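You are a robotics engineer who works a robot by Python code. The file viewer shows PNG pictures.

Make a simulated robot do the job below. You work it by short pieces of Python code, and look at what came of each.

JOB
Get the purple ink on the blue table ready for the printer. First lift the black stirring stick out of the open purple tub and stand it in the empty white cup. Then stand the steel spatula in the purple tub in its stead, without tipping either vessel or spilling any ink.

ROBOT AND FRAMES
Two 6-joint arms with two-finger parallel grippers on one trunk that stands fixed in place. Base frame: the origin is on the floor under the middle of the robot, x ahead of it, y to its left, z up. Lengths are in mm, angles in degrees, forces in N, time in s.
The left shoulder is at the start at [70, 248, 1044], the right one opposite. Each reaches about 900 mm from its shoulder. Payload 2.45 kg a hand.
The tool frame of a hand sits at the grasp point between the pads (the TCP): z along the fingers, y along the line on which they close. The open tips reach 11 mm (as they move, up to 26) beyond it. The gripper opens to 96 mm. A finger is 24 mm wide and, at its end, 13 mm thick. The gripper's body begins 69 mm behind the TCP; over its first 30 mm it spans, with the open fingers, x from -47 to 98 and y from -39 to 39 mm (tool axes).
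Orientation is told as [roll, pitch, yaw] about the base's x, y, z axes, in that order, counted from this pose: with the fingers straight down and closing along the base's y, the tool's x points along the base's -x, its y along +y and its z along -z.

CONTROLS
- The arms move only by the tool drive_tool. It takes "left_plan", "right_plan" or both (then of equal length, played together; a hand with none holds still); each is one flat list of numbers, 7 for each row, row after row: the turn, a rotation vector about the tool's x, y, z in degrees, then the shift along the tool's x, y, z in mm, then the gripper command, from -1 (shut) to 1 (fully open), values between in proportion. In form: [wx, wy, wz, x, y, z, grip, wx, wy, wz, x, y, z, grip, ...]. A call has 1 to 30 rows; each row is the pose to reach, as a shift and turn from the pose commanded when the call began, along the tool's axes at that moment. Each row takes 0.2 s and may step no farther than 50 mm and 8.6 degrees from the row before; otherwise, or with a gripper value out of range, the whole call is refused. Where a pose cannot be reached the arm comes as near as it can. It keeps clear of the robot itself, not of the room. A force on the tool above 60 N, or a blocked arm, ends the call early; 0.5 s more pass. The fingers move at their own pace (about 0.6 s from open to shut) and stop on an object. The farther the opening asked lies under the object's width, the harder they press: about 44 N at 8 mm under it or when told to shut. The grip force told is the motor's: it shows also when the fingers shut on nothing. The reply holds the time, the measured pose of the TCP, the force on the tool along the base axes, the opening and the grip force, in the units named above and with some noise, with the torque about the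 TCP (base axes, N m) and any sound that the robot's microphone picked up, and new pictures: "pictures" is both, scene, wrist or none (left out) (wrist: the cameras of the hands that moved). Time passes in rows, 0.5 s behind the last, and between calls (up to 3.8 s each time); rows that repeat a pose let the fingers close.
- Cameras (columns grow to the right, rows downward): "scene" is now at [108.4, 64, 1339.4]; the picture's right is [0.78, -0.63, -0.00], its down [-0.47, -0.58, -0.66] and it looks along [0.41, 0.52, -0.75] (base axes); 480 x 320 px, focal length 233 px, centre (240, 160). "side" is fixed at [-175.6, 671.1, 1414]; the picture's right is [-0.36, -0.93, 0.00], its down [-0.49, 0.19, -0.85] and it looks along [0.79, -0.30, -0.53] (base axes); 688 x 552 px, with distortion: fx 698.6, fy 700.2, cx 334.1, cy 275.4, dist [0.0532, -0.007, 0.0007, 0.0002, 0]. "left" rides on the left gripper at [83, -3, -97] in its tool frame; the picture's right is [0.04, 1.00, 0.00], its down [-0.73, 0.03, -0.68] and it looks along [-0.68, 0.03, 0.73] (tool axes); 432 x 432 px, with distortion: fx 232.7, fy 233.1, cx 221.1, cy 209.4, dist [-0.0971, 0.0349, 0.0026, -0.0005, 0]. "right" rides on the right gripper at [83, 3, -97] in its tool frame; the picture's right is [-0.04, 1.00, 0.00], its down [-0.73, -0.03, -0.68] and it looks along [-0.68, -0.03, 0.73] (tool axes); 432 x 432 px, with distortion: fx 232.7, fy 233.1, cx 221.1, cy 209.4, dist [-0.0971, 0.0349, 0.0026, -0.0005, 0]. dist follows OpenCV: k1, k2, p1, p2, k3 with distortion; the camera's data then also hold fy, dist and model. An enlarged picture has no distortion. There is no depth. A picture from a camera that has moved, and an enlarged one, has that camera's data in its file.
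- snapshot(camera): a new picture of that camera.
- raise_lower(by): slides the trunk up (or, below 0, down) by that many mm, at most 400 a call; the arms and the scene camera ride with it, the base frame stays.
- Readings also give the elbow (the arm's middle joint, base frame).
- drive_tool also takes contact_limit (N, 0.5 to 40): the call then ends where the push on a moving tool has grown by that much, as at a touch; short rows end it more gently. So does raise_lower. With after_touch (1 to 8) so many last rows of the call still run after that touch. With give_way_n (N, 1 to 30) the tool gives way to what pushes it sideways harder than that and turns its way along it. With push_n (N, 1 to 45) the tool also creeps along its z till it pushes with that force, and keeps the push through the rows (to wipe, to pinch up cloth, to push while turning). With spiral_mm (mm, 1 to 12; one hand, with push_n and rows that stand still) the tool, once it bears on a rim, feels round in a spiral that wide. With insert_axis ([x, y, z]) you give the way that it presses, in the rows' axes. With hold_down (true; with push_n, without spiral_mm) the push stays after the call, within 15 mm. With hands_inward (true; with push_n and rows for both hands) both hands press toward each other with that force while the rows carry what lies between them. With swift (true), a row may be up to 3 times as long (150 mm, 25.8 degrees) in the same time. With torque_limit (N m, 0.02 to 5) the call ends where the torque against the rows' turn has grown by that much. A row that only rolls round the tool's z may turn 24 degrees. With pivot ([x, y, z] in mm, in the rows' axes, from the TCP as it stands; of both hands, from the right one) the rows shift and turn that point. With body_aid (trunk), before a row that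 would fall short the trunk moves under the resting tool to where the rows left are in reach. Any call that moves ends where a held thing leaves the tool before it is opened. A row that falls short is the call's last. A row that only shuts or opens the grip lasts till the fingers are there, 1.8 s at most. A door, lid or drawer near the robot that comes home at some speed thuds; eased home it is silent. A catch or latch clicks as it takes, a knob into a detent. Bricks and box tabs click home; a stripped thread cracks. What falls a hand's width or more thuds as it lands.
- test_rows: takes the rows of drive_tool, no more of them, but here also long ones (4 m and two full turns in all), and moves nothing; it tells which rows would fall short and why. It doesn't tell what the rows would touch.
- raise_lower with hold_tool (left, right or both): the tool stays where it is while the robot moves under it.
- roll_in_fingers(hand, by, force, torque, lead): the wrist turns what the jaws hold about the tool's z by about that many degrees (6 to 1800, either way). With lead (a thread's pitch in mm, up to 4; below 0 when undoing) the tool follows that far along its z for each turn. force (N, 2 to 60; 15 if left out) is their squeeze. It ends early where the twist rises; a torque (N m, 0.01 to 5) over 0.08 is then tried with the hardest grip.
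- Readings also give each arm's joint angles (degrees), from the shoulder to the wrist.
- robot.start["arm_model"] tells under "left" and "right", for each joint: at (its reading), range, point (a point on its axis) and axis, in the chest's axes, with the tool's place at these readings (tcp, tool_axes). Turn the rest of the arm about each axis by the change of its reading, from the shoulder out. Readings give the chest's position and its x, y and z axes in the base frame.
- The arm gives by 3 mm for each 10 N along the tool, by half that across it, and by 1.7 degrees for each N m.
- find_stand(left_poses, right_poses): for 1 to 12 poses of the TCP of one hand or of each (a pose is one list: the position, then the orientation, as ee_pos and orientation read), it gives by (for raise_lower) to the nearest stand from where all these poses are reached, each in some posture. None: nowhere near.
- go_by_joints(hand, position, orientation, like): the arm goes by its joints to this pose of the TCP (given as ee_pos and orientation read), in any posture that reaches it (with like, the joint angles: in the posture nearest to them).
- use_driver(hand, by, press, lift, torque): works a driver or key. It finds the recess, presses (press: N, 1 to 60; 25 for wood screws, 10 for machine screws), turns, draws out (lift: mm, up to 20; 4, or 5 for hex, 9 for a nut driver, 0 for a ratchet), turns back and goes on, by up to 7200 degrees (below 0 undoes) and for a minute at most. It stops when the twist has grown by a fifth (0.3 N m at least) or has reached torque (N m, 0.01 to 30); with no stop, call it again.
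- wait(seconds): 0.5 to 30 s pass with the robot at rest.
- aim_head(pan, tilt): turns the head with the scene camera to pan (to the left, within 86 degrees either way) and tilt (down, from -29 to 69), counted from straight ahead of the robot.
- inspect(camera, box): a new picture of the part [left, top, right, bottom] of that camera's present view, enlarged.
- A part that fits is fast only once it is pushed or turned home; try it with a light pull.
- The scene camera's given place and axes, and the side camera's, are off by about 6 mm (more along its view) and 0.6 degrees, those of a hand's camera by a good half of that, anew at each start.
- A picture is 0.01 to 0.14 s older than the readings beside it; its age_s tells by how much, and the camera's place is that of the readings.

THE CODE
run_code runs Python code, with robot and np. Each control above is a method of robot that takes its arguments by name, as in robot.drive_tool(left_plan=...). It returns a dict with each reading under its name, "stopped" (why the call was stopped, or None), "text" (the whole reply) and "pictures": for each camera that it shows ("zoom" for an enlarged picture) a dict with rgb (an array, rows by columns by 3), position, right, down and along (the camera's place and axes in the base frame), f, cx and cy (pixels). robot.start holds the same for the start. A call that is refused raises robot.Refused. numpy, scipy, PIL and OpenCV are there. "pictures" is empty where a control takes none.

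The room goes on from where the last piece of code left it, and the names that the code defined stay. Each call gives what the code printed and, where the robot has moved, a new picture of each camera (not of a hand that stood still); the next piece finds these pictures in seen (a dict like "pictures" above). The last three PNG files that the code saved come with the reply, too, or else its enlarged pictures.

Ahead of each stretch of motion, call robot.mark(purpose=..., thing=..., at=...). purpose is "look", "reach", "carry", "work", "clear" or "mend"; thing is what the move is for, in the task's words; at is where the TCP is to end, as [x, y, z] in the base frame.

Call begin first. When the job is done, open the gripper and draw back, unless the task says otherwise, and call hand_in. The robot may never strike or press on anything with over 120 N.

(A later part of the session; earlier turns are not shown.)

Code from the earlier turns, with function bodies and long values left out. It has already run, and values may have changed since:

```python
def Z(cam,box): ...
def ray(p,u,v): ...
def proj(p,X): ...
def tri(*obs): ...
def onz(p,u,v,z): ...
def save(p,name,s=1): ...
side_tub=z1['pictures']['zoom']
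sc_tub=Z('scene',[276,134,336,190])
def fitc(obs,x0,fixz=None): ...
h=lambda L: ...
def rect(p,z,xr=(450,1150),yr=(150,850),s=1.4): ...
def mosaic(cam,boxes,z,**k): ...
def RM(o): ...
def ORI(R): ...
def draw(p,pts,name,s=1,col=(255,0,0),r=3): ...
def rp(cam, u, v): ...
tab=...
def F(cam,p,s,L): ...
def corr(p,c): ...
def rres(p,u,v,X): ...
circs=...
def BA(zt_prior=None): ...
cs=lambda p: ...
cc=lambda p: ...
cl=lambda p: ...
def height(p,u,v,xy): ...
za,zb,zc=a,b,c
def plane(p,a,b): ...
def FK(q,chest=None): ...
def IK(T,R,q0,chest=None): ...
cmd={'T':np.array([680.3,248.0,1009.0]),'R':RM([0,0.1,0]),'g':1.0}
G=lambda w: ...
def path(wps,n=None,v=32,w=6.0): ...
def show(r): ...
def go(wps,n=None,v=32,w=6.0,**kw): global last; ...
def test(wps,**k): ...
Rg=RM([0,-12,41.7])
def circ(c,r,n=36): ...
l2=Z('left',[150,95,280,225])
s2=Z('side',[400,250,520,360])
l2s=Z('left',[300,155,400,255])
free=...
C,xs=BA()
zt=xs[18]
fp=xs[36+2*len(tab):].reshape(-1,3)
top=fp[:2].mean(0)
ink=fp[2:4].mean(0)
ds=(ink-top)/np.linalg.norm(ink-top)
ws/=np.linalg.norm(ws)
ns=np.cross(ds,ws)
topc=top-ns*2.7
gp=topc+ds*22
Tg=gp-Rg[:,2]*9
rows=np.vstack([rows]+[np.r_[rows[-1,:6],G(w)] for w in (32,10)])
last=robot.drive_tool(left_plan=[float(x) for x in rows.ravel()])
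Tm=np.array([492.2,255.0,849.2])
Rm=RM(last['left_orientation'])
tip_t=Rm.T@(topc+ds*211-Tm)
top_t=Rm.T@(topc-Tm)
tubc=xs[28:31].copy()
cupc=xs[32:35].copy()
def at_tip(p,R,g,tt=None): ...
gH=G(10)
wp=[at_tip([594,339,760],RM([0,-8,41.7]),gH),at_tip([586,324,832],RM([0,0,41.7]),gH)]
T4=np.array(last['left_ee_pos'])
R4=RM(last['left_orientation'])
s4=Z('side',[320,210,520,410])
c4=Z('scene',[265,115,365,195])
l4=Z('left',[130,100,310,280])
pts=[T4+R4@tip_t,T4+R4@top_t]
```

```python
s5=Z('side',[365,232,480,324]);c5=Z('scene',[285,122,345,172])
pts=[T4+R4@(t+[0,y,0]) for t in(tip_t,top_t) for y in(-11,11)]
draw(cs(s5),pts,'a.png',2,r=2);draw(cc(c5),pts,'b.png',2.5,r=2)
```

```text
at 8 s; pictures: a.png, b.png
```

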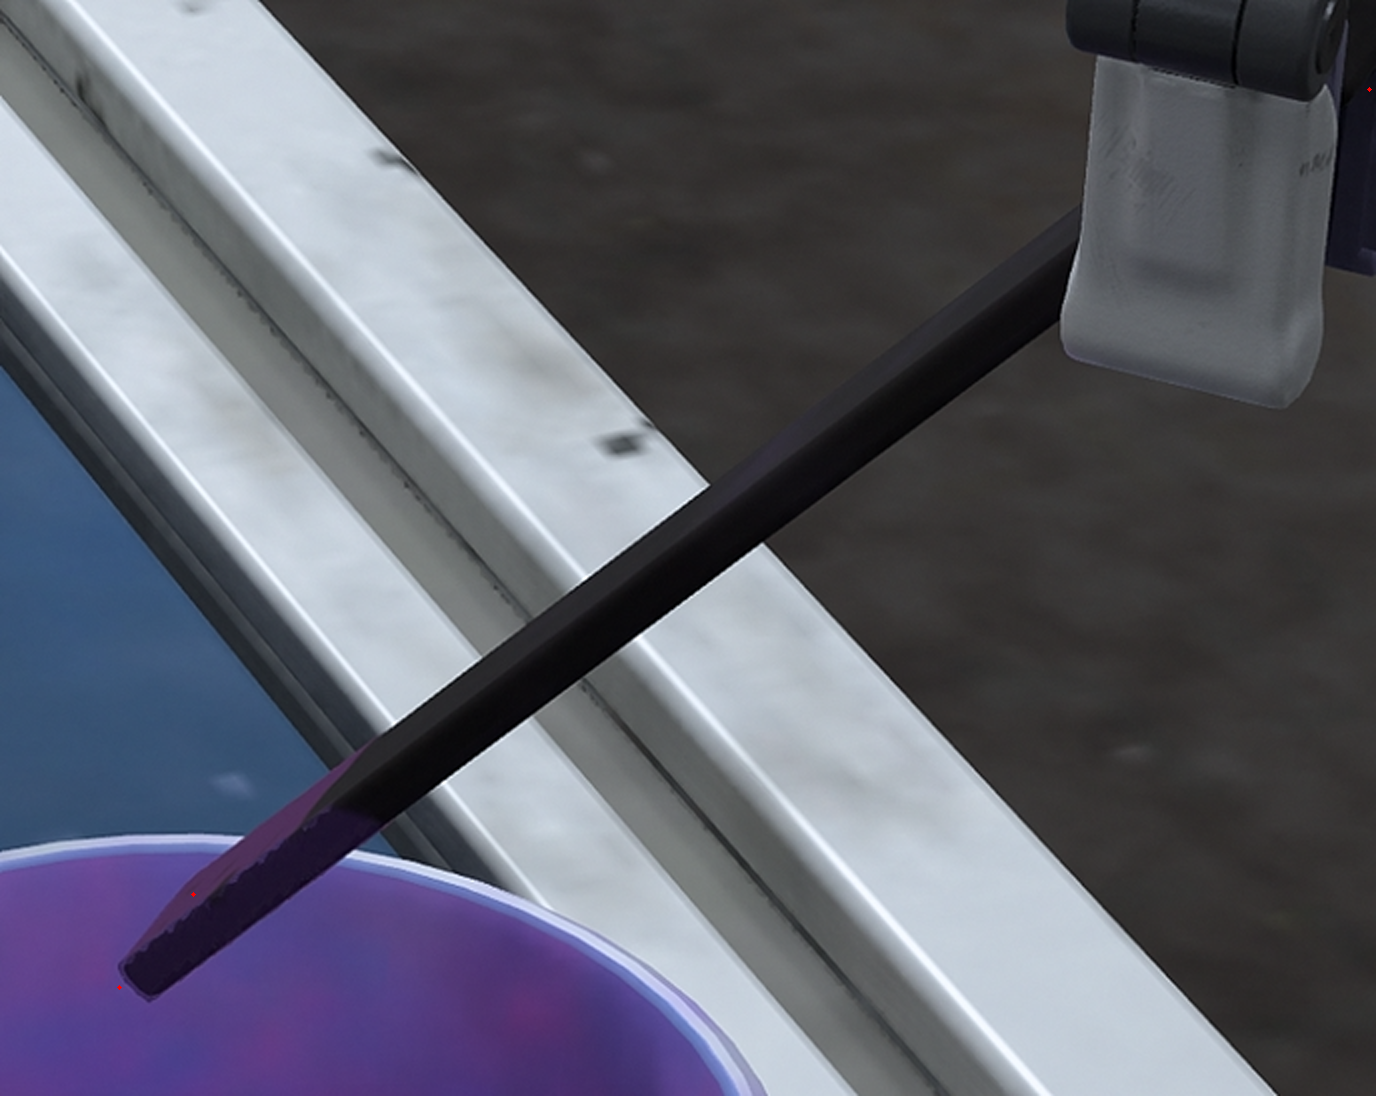

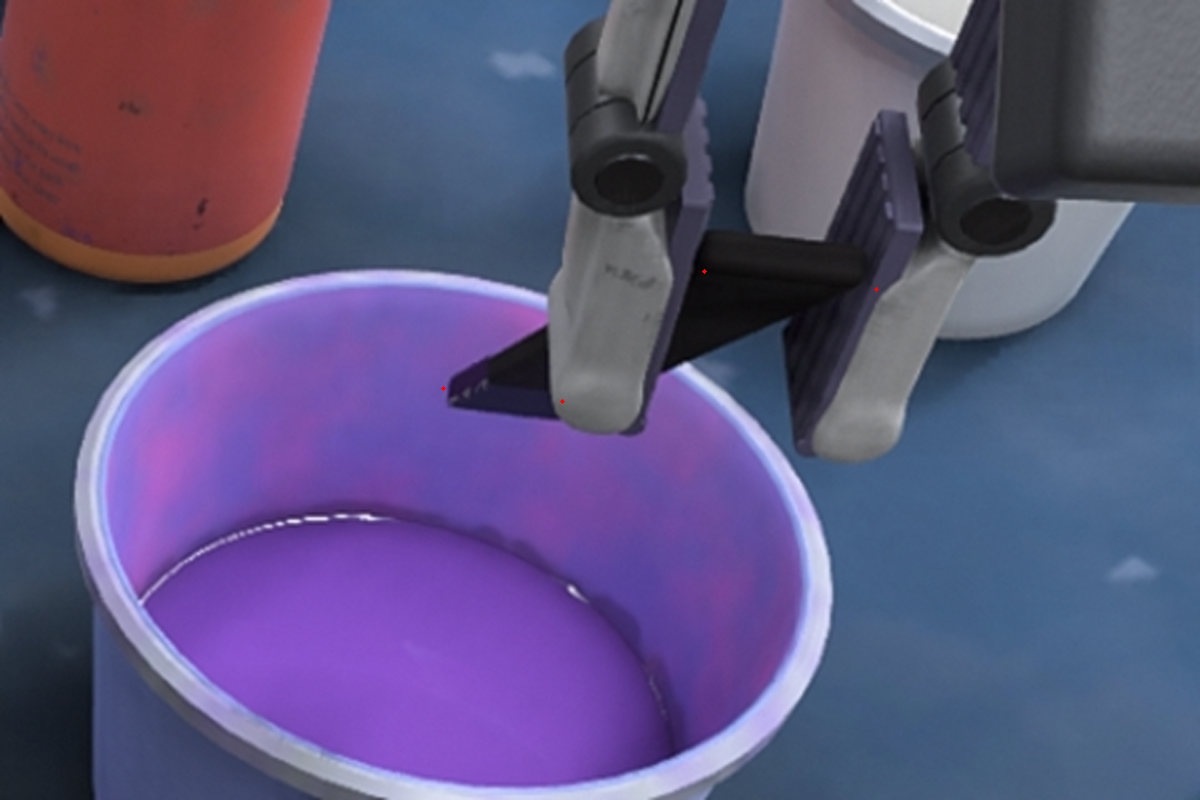

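```python
tip_t=np.array([-123.5,-0.3,151.0]); top_t=np.array([13,-0.2,-8.5])
az=np.radians(41.7);hv=np.array([np.cos(az),np.sin(az),0]);Rc=RM([0,0,41.7])
cp=lambda r,z: np.r_[cupc[:2],z]+hv*r
wp=[at_tip([700,345,843],Rc,gH),at_tip(cp(8,834)+[-12,0,0],Rc,gH),at_tip(cp(20,798),Rc,gH),at_tip(cp(28,744),Rc,gH)]
test(wp,n=17)
print(np.array([t+r@tip_t for t,r in zip(*path(wp,n=17)[1:])]).round())
robot.mark(purpose='carry',thing='black stirring stick',at=[float(x) for x in at_tip(cp(30.5,727),Rc,gH)[0]])
go(wp,n=17)
T5=np.array(last['left_ee_pos']);R5=RM(last['left_orientation'])
s6=Z('side',[265,205,400,320]);c6=Z('scene',[312,90,392,152]);l6=Z('left',[140,110,290,260])
pts=[T5+R5@(top_t+(tip_t-top_t)*k+[0,y,0]) for k in(0,.2,.4,.6,1) for y in(-11,11)]+circ(cupc,53.1)+circ([*cupc[:2],zt],40.2,18)
draw(cs(s6),pts,'a.png',1.5,r=2);draw(cc(c6),pts,'b.png',2,r=2);draw(cl(l6),pts,'c.png',2,r=2)
print(cmd['T'])
```

```text
17 every row is in reach
[[588. 324. 834.]
 [597. 326. 835.]
 [613. 329. 838.]
 [636. 333. 840.]
 [659. 338. 842.]
 [683. 342. 843.]
 [708. 346. 843.]
 [734. 350. 842.]
 [761. 354. 841.]
 [785. 358. 838.]
 [805. 362. 835.]
 [820. 366. 821.]
 [829. 371. 796.]
 [833. 373. 774.]
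 [834. 375. 758.]
 [835. 375. 747.]
 [835. 376. 744.]]
{'stopped': None, 'time_s': 12.9, 'left_ee_pos': [741.7, 294.0, 895.5], 'left_orientation': [-0.2, 0.0, 41.6], 'left_ft_force': [-0.1, 0.1, -0.1], 'left_wrist_torque': [0.02, -0.03, 0.01], 'left_width': 21.9, 'left_grip_force': 44.0, 'left_joint angles': [112.7, 4.1, 0.0, 38.2, -1.5, -74.0, 38.2], 'left_elbow': [428.8, 277.8, 1157.6], 'chest position': [5.7, -0.1, 1043.5]}
[742.33679423 293.64783458 895.        ]
at 13 s; pictures: scene, left, side, a.png, b.png, c.png
```

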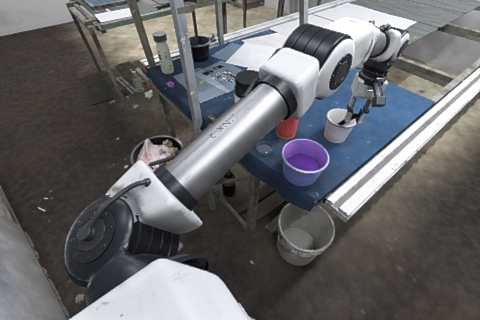

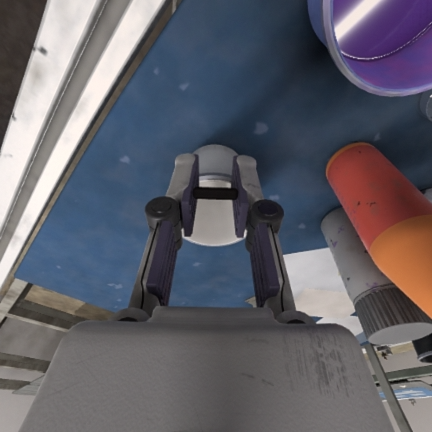

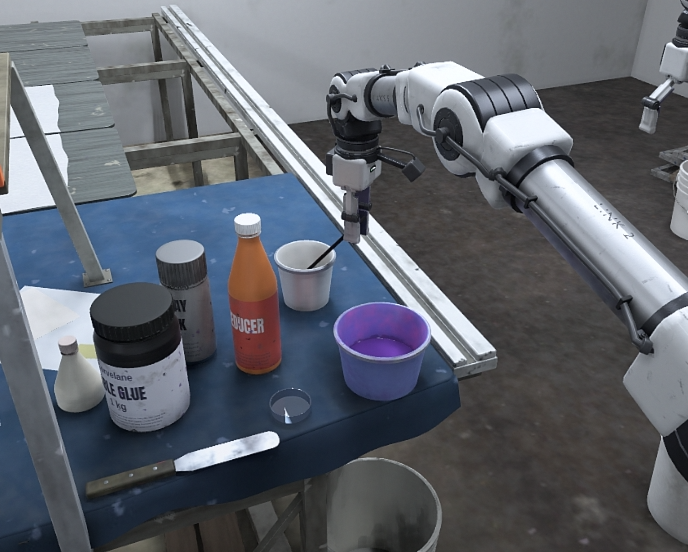

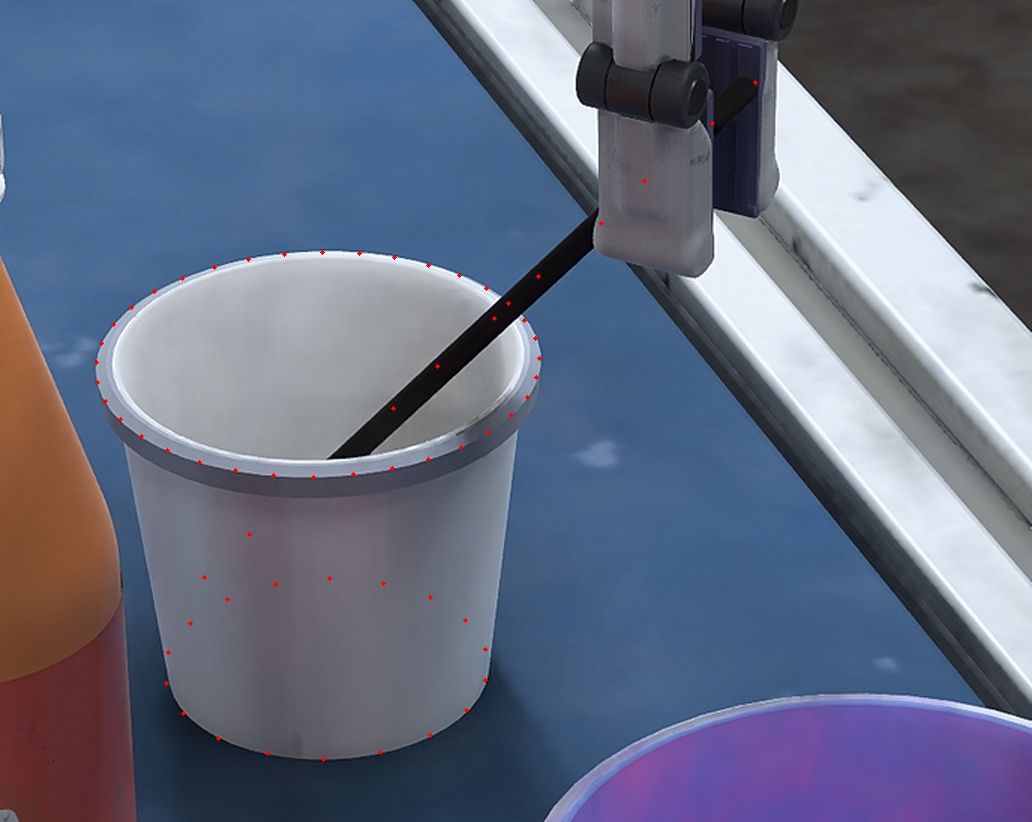

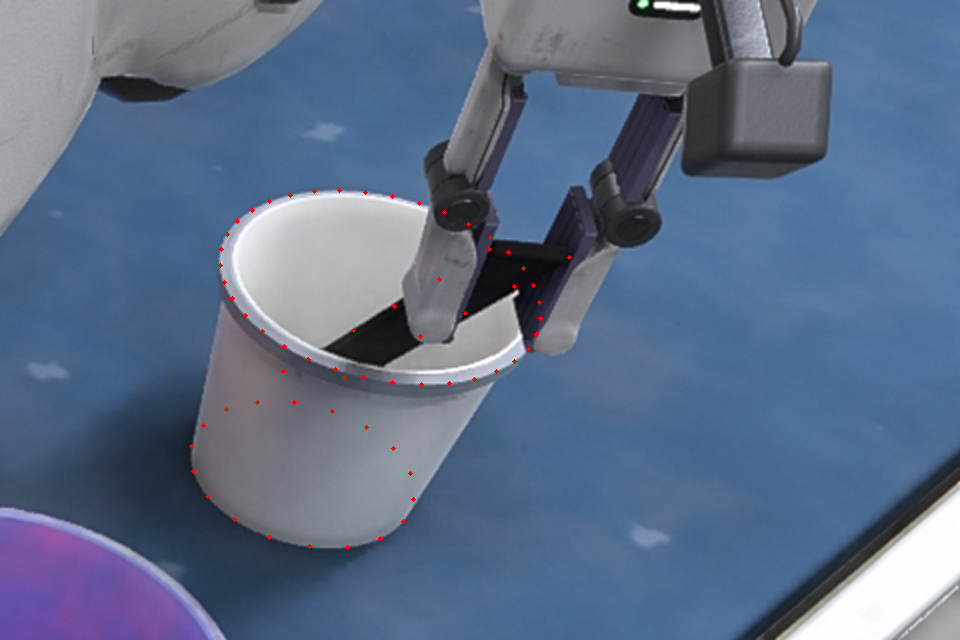

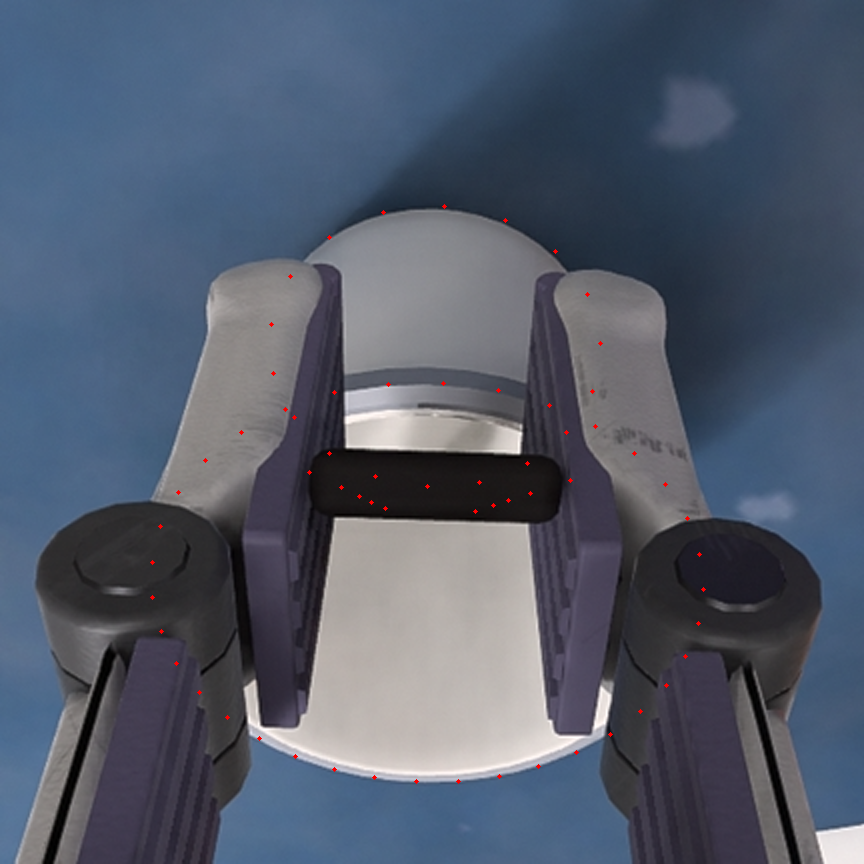

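```python
go([at_tip(cp(31.5,725.5),RM([0,-0.5,41.7]),gH)],n=6,contact_limit=2.5)
T5=np.array(last['left_ee_pos']);R5=RM(last['left_orientation']);print(T5+R5@tip_t,cp(31.5,725.5))
s6=Z('side',[265,215,380,320]);l6=Z('left',[140,110,290,260])
pts=circ(cupc,53.1)+circ([*cupc[:2],zt],40.2,18)
draw(cs(s6),pts,'a.png',1.5,r=2);draw(cl(l6),pts,'c.png',2,r=2)
```

```text
{'stopped': None, 'time_s': 14.6, 'left_ee_pos': [742.3, 295.2, 876.1], 'left_orientation': [-0.1, -0.7, 41.5], 'left_ft_force': [0.5, -0.8, 1.3], 'left_wrist_torque': [0.09, -0.11, -0.02], 'left_width': 21.9, 'left_grip_force': 44.3, 'left_joint angles': [111.6, 4.1, 0.0, 39.6, -1.9, -71.1, 38.3], 'left_elbow': [430.2, 272.1, 1154.7], 'chest position': [5.6, -0.1, 1043.5]}
[836.54418614 377.82777267 726.62082231] [837.35941249 377.90809817 725.5       ]
at 15 s; pictures: scene, left, side, a.png, c.png
```

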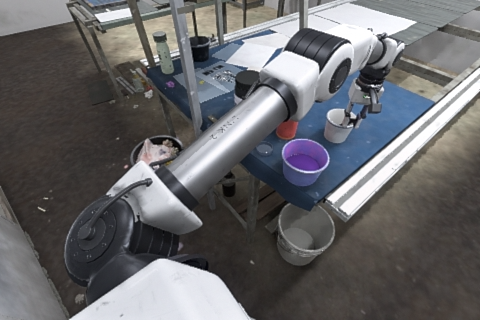

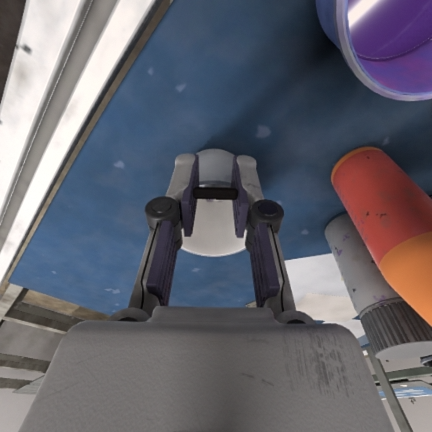

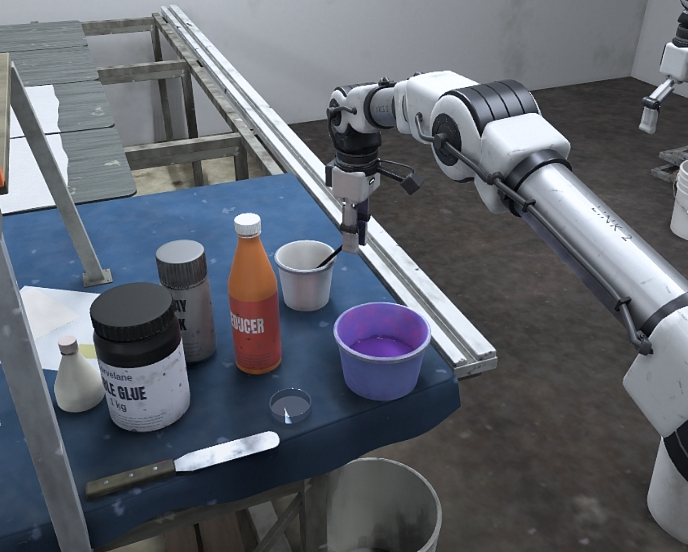

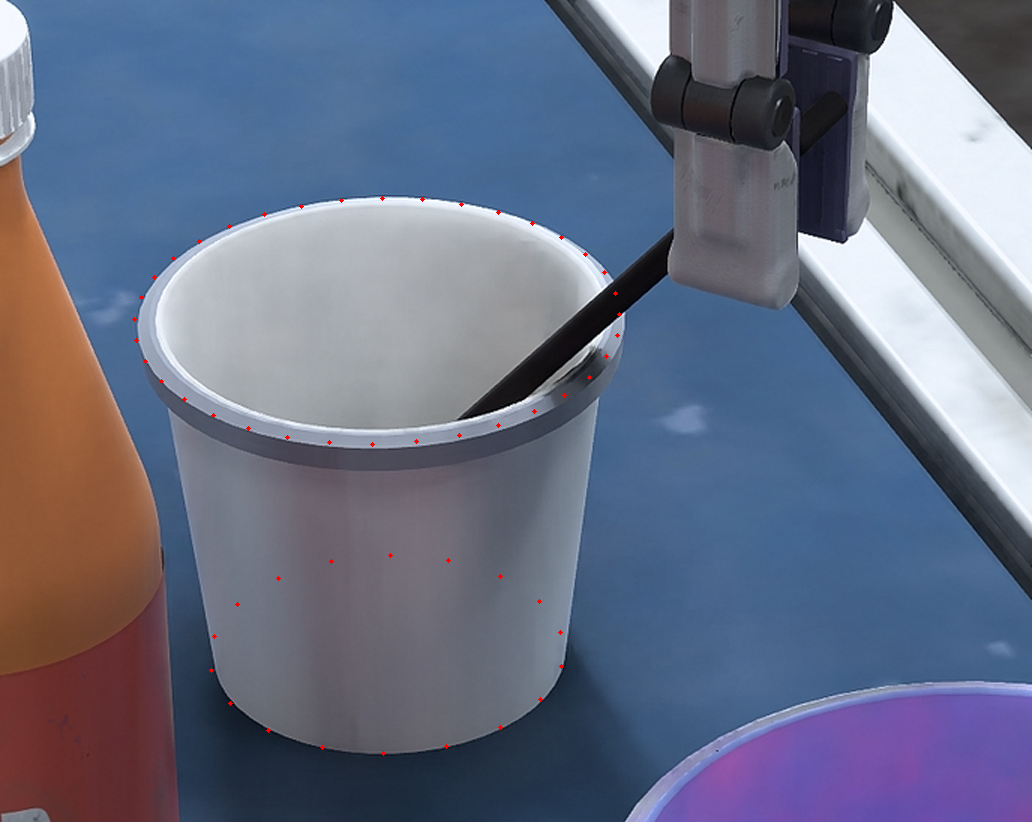

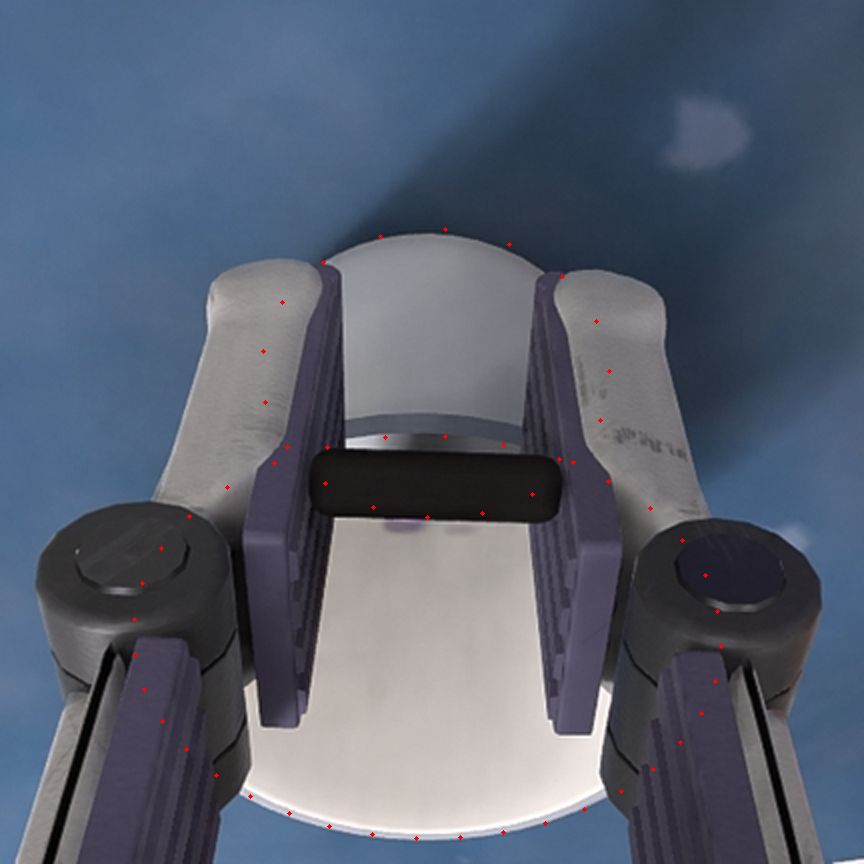

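```python
Tc=cmd['T']+[-22,-14,62]
robot.mark(purpose='clear',thing='black stirring stick',at=[float(x) for x in Tc])
cmd['g']=G(44)
rows,Tp,Rp=path([(Tc,RM([0,0,43]),G(54))],n=4)
rows=np.vstack([np.r_[np.zeros(6),G(27)],np.r_[np.zeros(6),G(44)],rows])
last=robot.drive_tool(left_plan=[float(x) for x in rows.ravel()]);show(last);print(last['text'][-200:])
cmd.update(T=Tp[-1],R=Rp[-1],g=G(54))
s7=Z('side',[265,205,400,320]);c7=Z('scene',[312,90,392,152])
```

```text
{'stopped': None, 'time_s': 17.0, 'left_ee_pos': [720.2, 281.4, 939.1], 'left_orientation': [-0.2, -0.1, 42.7], 'left_ft_force': [0.5, 0.0, 0.2], 'left_wrist_torque': [0.02, 0.0, 0.0], 'left_width': 52.4, 'left_grip_force': 0.0, 'left_joint angles': [120.9, 3.0, 0.0, 48.0, -1.6, -72.5, 40.5], 'left_elbow': [408.5, 270.7, 1210.7], 'chest position': [5.7, -0.1, 1043.5]}
10.0, -130.0]
trunk travel left (down, up): [-529.0, 311.0]
chest position: [5.7, -0.1, 1043.5]
chest axes: [[1.0, 0.0, -0.005], [0.0, 1.0, -0.0002], [0.005, 0.0002, 1.0]]
head pan, tilt: [51.0, 48.3]
at 17 s; pictures: scene, left, side, 057_zoom.png, 058_zoom.png
```

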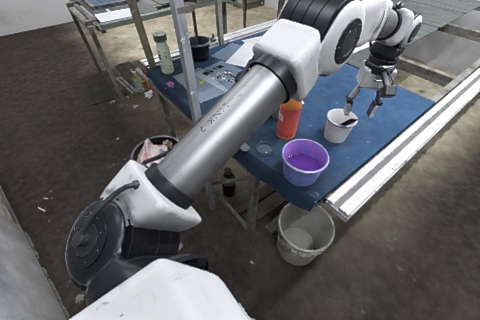

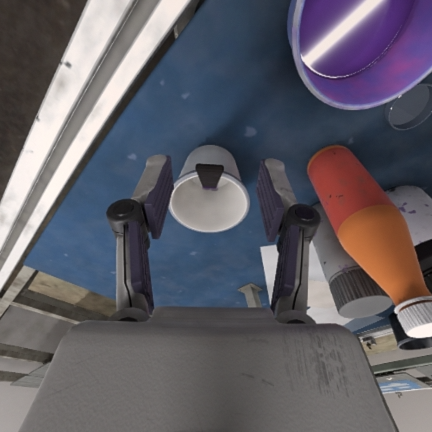

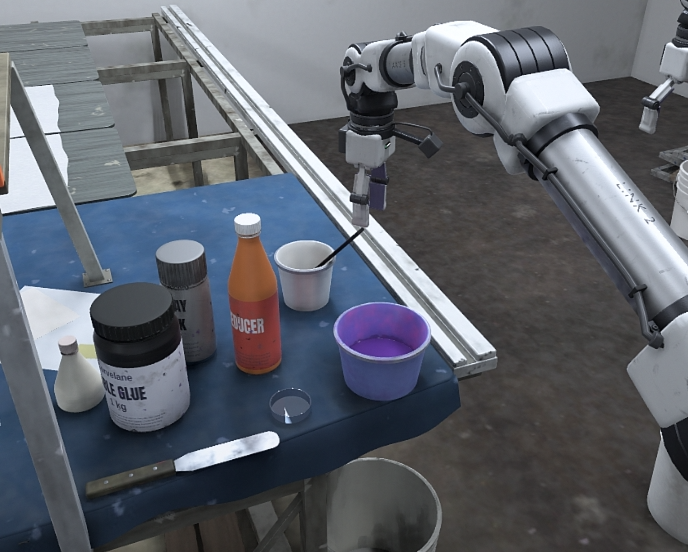

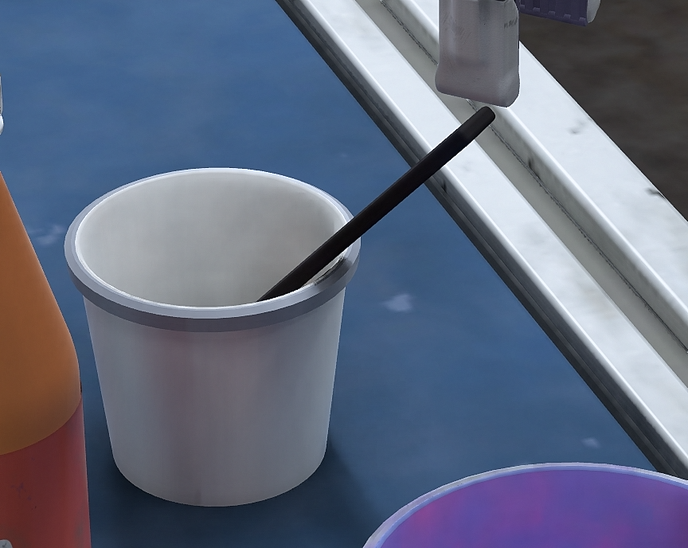

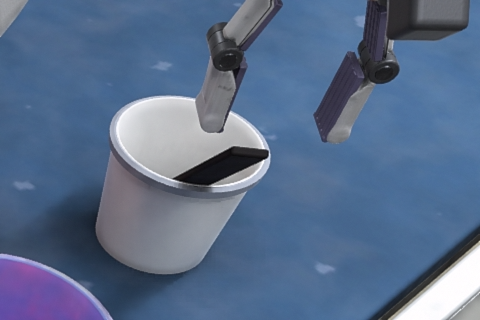

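```python
Rs_=RM([0,0,90]);gO=G(50)
wp=[([590,335,935],RM([0,0,58]),gO),([512,480,900],RM([0,0,76]),gO),([500.5,650,835],RM([0,0,89]),gO),([500.5,679,795],Rs_,gO)]
rows,Tp,Rp=path(wp);qq=last['left_joint angles']
mb=mj=mp=1e9
for t,r in zip(Tp,Rp):
    qq,e=IK(t-[6,0,0],r,qq);pts=FK(qq)[2]
    mb=min(mb,np.hypot(*(t[:2]-[677,483]))-36);mj=min(mj,np.hypot(*(t[:2]-[636,657]))-57);mp=min(mp,760-pts[:,1].max())
print(mb,mj,mp,qq.round());test(wp)
assert mb>100 and mj>70 and mp>70
robot.mark(purpose='reach',thing='steel spatula',at=[500.5,685,748])
go(wp)
l8=Z('left',[130,90,300,260])
sp=fp[4:]
draw(cl(l8),list(sp),'a.png',2,r=2)
```

```text
123.78465404944097 78.62530922166283 80.84691955341304 [130.  55.   0.  67. -40. -56.  67.]
22 every row is in reach
{'stopped': None, 'time_s': 22.5, 'left_ee_pos': [498.2, 679.4, 794.2], 'left_orientation': [0.0, -0.1, 89.7], 'left_ft_force': [0.0, 0.7, -0.3], 'left_wrist_torque': [-0.02, -0.01, 0.02], 'left_width': 49.3, 'left_grip_force': 0.1, 'left_joint angles': [131.1, 55.7, 0.0, 68.2, -41.1, -55.6, 68.1], 'left_elbow': [250.7, 558.2, 1160.9], 'chest position': [4.3, 3.0, 1043.9]}
at 22 s; pictures: scene, left, side, a.png
```

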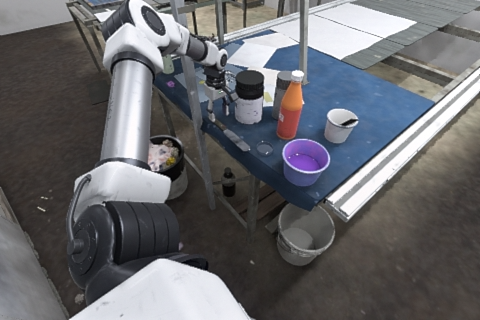

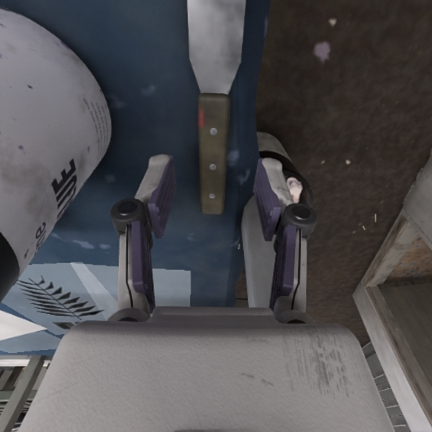

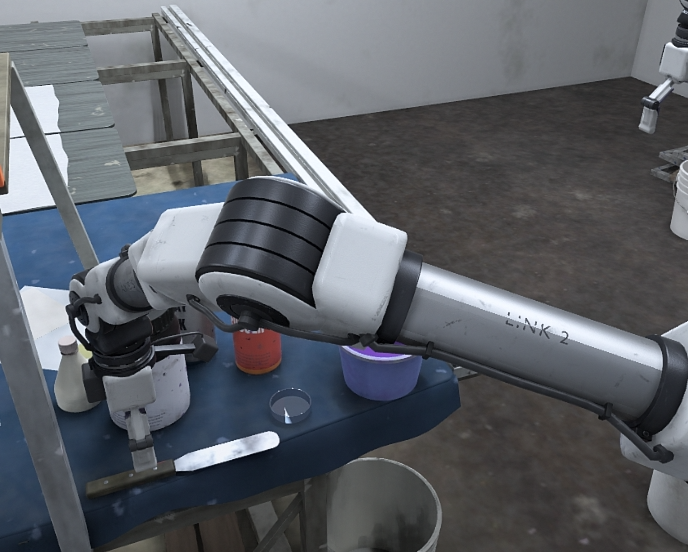

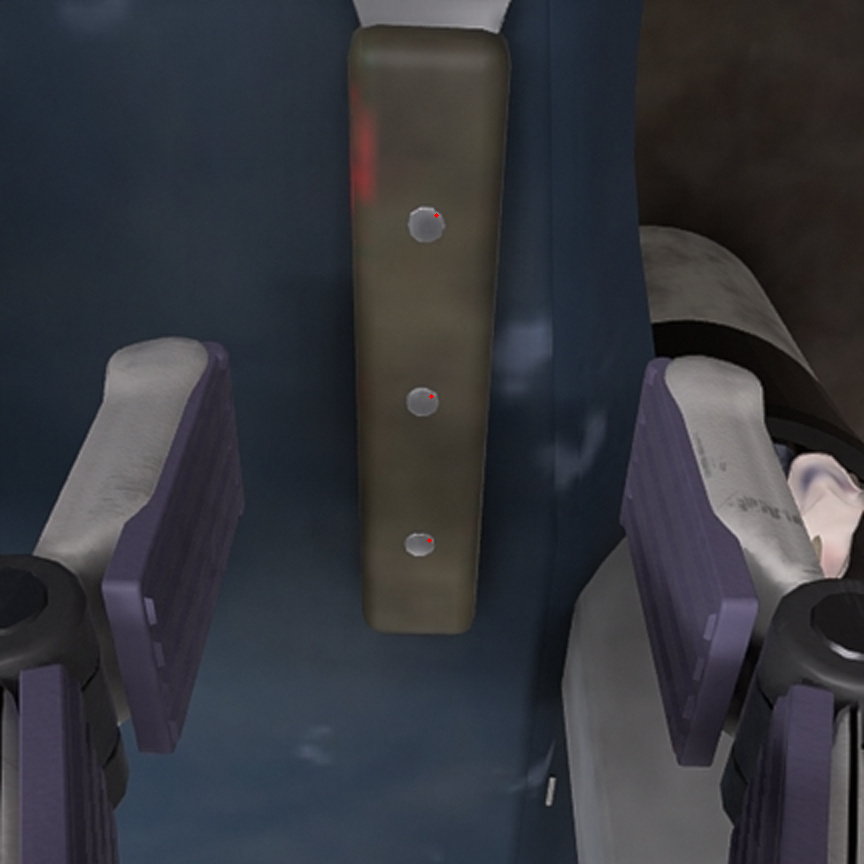

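```python
for i,(u,v) in enumerate([(426,224),(422,401),(419,544)]): print(tri((cl(l8),u/2,v/2),*[(corr(a[1],C[a[0]]),a[2],a[3]) for a in free[5+i]]))
Tg=np.array([502.7,686,747.6])
robot.mark(purpose='reach',thing='steel spatula',at=[float(x) for x in Tg])
rows,Tp,Rp=path([(Tg,Rs_,G(42))],n=5)
rows=np.vstack([rows]+[np.r_[rows[-1,:6],G(w)] for w in (31,10)])
last=robot.drive_tool(left_plan=[float(x) for x in rows.ravel()]);show(last)
cmd.update(T=Tg,R=Rs_,g=G(10))
s9=Z('side',[70,390,290,530]);l9=Z('left',[100,20,340,260])
```

```text
(array([501.1, 669.1, 731.8]), [1.0, 1.1, 0.3])
(array([501.1, 699.1, 731.7]), [0.9, 0.8, 0.5])
(array([501.1, 728.9, 731.9]), [1.1, 1.0, 0.5])
{'stopped': None, 'time_s': 24.7, 'left_ee_pos': [499.7, 685.4, 747.7], 'left_orientation': [0.1, -0.2, 89.7], 'left_ft_force': [0.0, 0.8, 0.5], 'left_wrist_torque': [0.02, -0.01, -0.02], 'left_width': 22.0, 'left_grip_force': 43.8, 'left_joint angles': [121.7, 53.9, 0.0, 64.4, -33.5, -50.4, 63.1], 'left_elbow': [277.9, 551.5, 1133.1], 'chest position': [4.4, 3.0, 1043.9]}
at 25 s; pictures: scene, left, side, 065_zoom.png, 066_zoom.png
```

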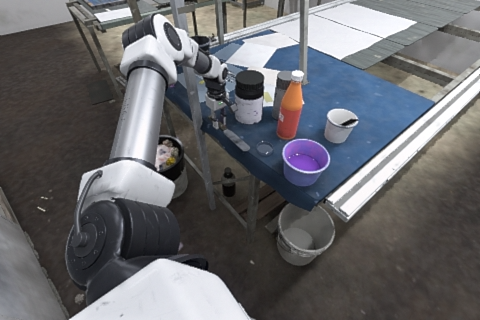

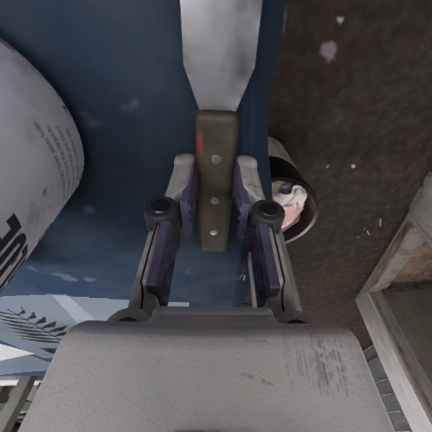

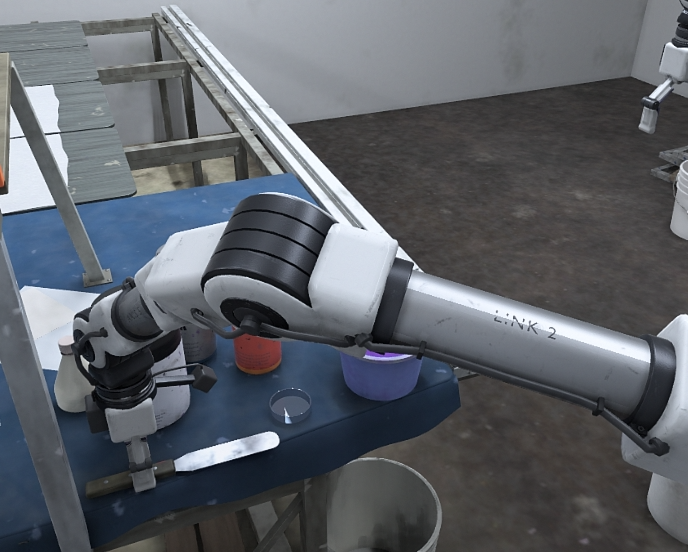

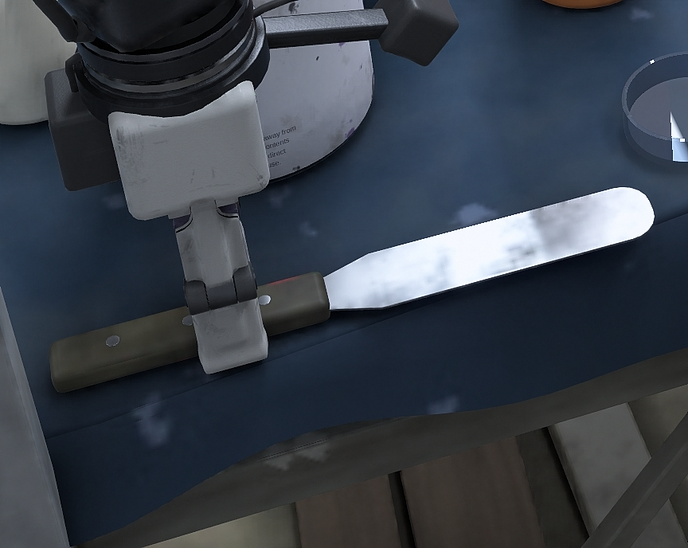

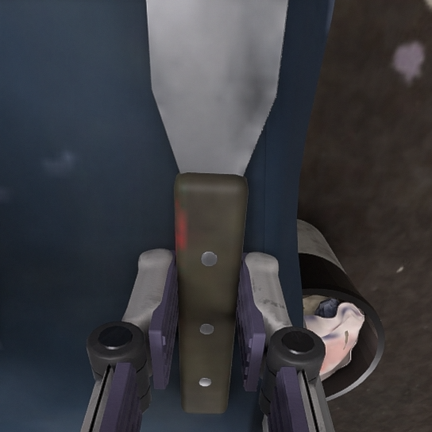

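```python
stip=np.array([182,0,22.0]); yaw=100
hv2=-np.array([np.cos(np.radians(yaw)),np.sin(np.radians(yaw)),0])
off=np.array([1.8,0.3,0])   # commanded minus measured
tp=lambda r,z: np.r_[tubc[:2],z]+hv2*r+off
wp=[([502.7,678,795],Rs_,gH),([512,582,908],RM([0,-14,94]),gH),at_tip(tp(-5,842),RM([0,-34,yaw]),gH,stip),at_tip(tp(33,803),RM([0,-39,yaw]),gH,stip),at_tip(tp(43,760),RM([0,-39,yaw]),gH,stip)]
rows,Tp,Rp=path(wp,v=27,w=5);qq=last['left_joint angles']
for t,r in zip(Tp,Rp):
    qq,e=IK(t-[6,0,0],r,qq);tip=t+r@stip
    print(t.round(),tip.round(),'r tub',round(np.hypot(*(tip[:2]-tubc[:2]))),'bottle',round(np.hypot(*(t[:2]-[677,483]))-36),'jar',round(np.hypot(*(t[:2]-[636,657]))-57),qq.round())
test(wp,v=27,w=5)
```

```text
[503. 686. 751.] [503. 504. 729.] r tub 197 bottle 231 jar 79 [121.  54.   0.  63. -32. -51.  62.]
[503. 685. 760.] [503. 503. 738.] r tub 196 bottle 231 jar 79 [123.  54.   0.  64. -34. -52.  63.]
[503. 683. 774.] [503. 501. 752.] r tub 194 bottle 229 jar 79 [126.  55.   0.  65. -36. -54.  65.]
[503. 679. 793.] [503. 497. 771.] r tub 190 bottle 226 jar 78 [129.  55.   0.  67. -39. -55.  67.]
[503. 670. 815.] [503. 488. 792.] r tub 182 bottle 219 jar 77 [134.  55.   0.  70. -43. -57.  71.]
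[504. 656. 838.] [506. 475. 809.] r tub 169 bottle 209 jar 75 [139.  55.   0.  74. -49. -58.  77.]
[506. 638. 860.] [510. 459. 822.] r tub 152 bottle 195 jar 75 [143.  53.   0.  79. -54. -59.  84.]
[508. 618. 880.] [515. 441. 832.] r tub 134 bottle 180 jar 77 [146.  51.   0.  84. -58. -60.  92.]
[510. 597. 897.] [520. 423. 839.] r tub 116 bottle 166 jar 83 [148.  48.   0.  88. -61. -60.  99.]
[513. 577. 912.] [526. 407. 844.] r tub 99 bottle 153 jar 90 [149.  44.   0.  92. -62. -60. 104.]
[519. 555. 926.] [535. 390. 847.] r tub 80 bottle 138 jar 99 [149.  39.   0.  94. -62. -60. 110.]
[527. 532. 940.] [546. 374. 849.] r tub 60 bottle 122 jar 109 [148.  33.   0.  95. -60. -61. 115.]
[536. 508. 952.] [558. 357. 849.] r tub 40 bottle 107 jar 123 [146.  26.   0.  95. -58. -61. 119.]
[545. 483. 959.] [569. 341. 847.] r tub 21 bottle 96 jar 139 [145.  20.   0.  95. -56. -62. 122.]
[551. 460. 962.] [575. 324. 841.] r tub 4 bottle 92 jar 158 [143.  15.   0.  95. -54. -63. 124.]
[556. 433. 952.] [579. 304. 825.] r tub 17 bottle 95 jar 181 [141.  10.   0.  95. -53. -62. 127.]
[559. 414. 936.] [581. 289. 804.] r tub 32 bottle 101 jar 198 [138.   6.   0.  95. -52. -61. 130.]
[560. 408. 920.] [582. 282. 788.] r tub 39 bottle 103 jar 203 [137.   5.   0.  96. -51. -59. 131.]
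[561. 405. 905.] [583. 279. 773.] r tub 42 bottle 104 jar 206 [135.   5.   0.  96. -52. -58. 133.]
[561. 404. 895.] [583. 278. 763.] r tub 43 bottle 105 jar 207 [134.   4.   0.  96. -52. -57. 134.]
[561. 404. 892.] [583. 278. 760.] r tub 43 bottle 105 jar 207 [134.   4.   0.  96. -52. -57. 134.]
21 every row is in reach
at 25 s; pictures: scene, side
```

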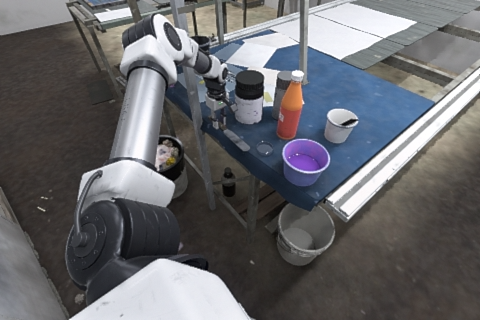

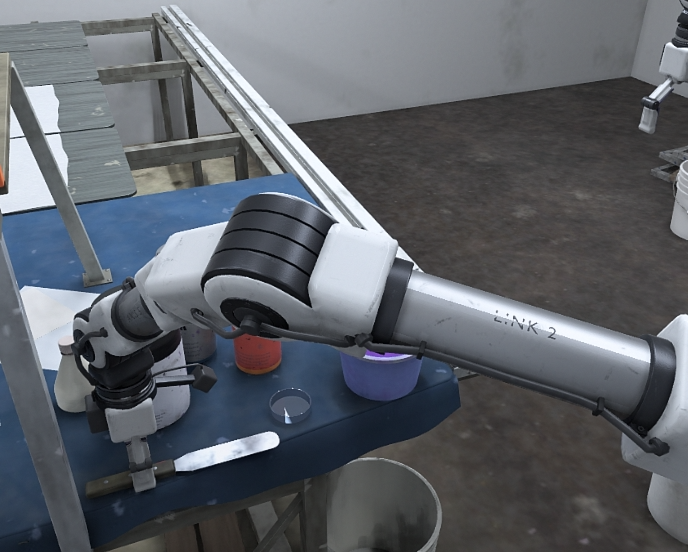

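```python
robot.mark(purpose='carry',thing='steel spatula',at=[float(x) for x in at_tip(tp(48,726),RM([0,-38,yaw]),gH,stip)[0]])
go(wp,v=27,w=5)
T6=np.array(last['left_ee_pos']);R6=RM(last['left_orientation']);print(cmd['T'],T6+R6@stip)
s10=Z('side',[240,230,460,410]);c10=Z('scene',[255,110,355,190]);l10=Z('left',[90,0,350,260])
pts=[T6+R6@np.array(p) for p in([182,0,22],[62,16,21.5],[62,-16,21.5],[16.3,0,16],[-13.7,0,16],[-43.6,0,16],[39.5,11,28],[39.5,-11,28])]+circ(tubc,70.9)
draw(cs(s10),pts,'a.png',2,r=2);draw(cc(c10),pts,'b.png',2.5,r=2);draw(cl(l10),pts,'c.png',2,r=2)
```

```text
{'stopped': None, 'time_s': 30.2, 'left_ee_pos': [559.6, 405.1, 892.2], 'left_orientation': [0.0, -38.9, 100.1], 'left_ft_force': [-0.2, 0.2, -1.1], 'left_wrist_torque': [-0.03, -0.02, -0.02], 'left_width': 22.0, 'left_grip_force': 43.6, 'left_joint angles': [134.1, 4.3, 0.0, 96.1, -52.2, -57.1, 134.3], 'left_elbow': [360.3, 277.5, 1280.3], 'chest position': [3.9, 1.3, 1043.2]}
[560.72698222 403.88388378 891.63352232] [582.0162633  279.25581628 760.78937424]
at 30 s; pictures: scene, left, side, a.png, b.png, c.png
```

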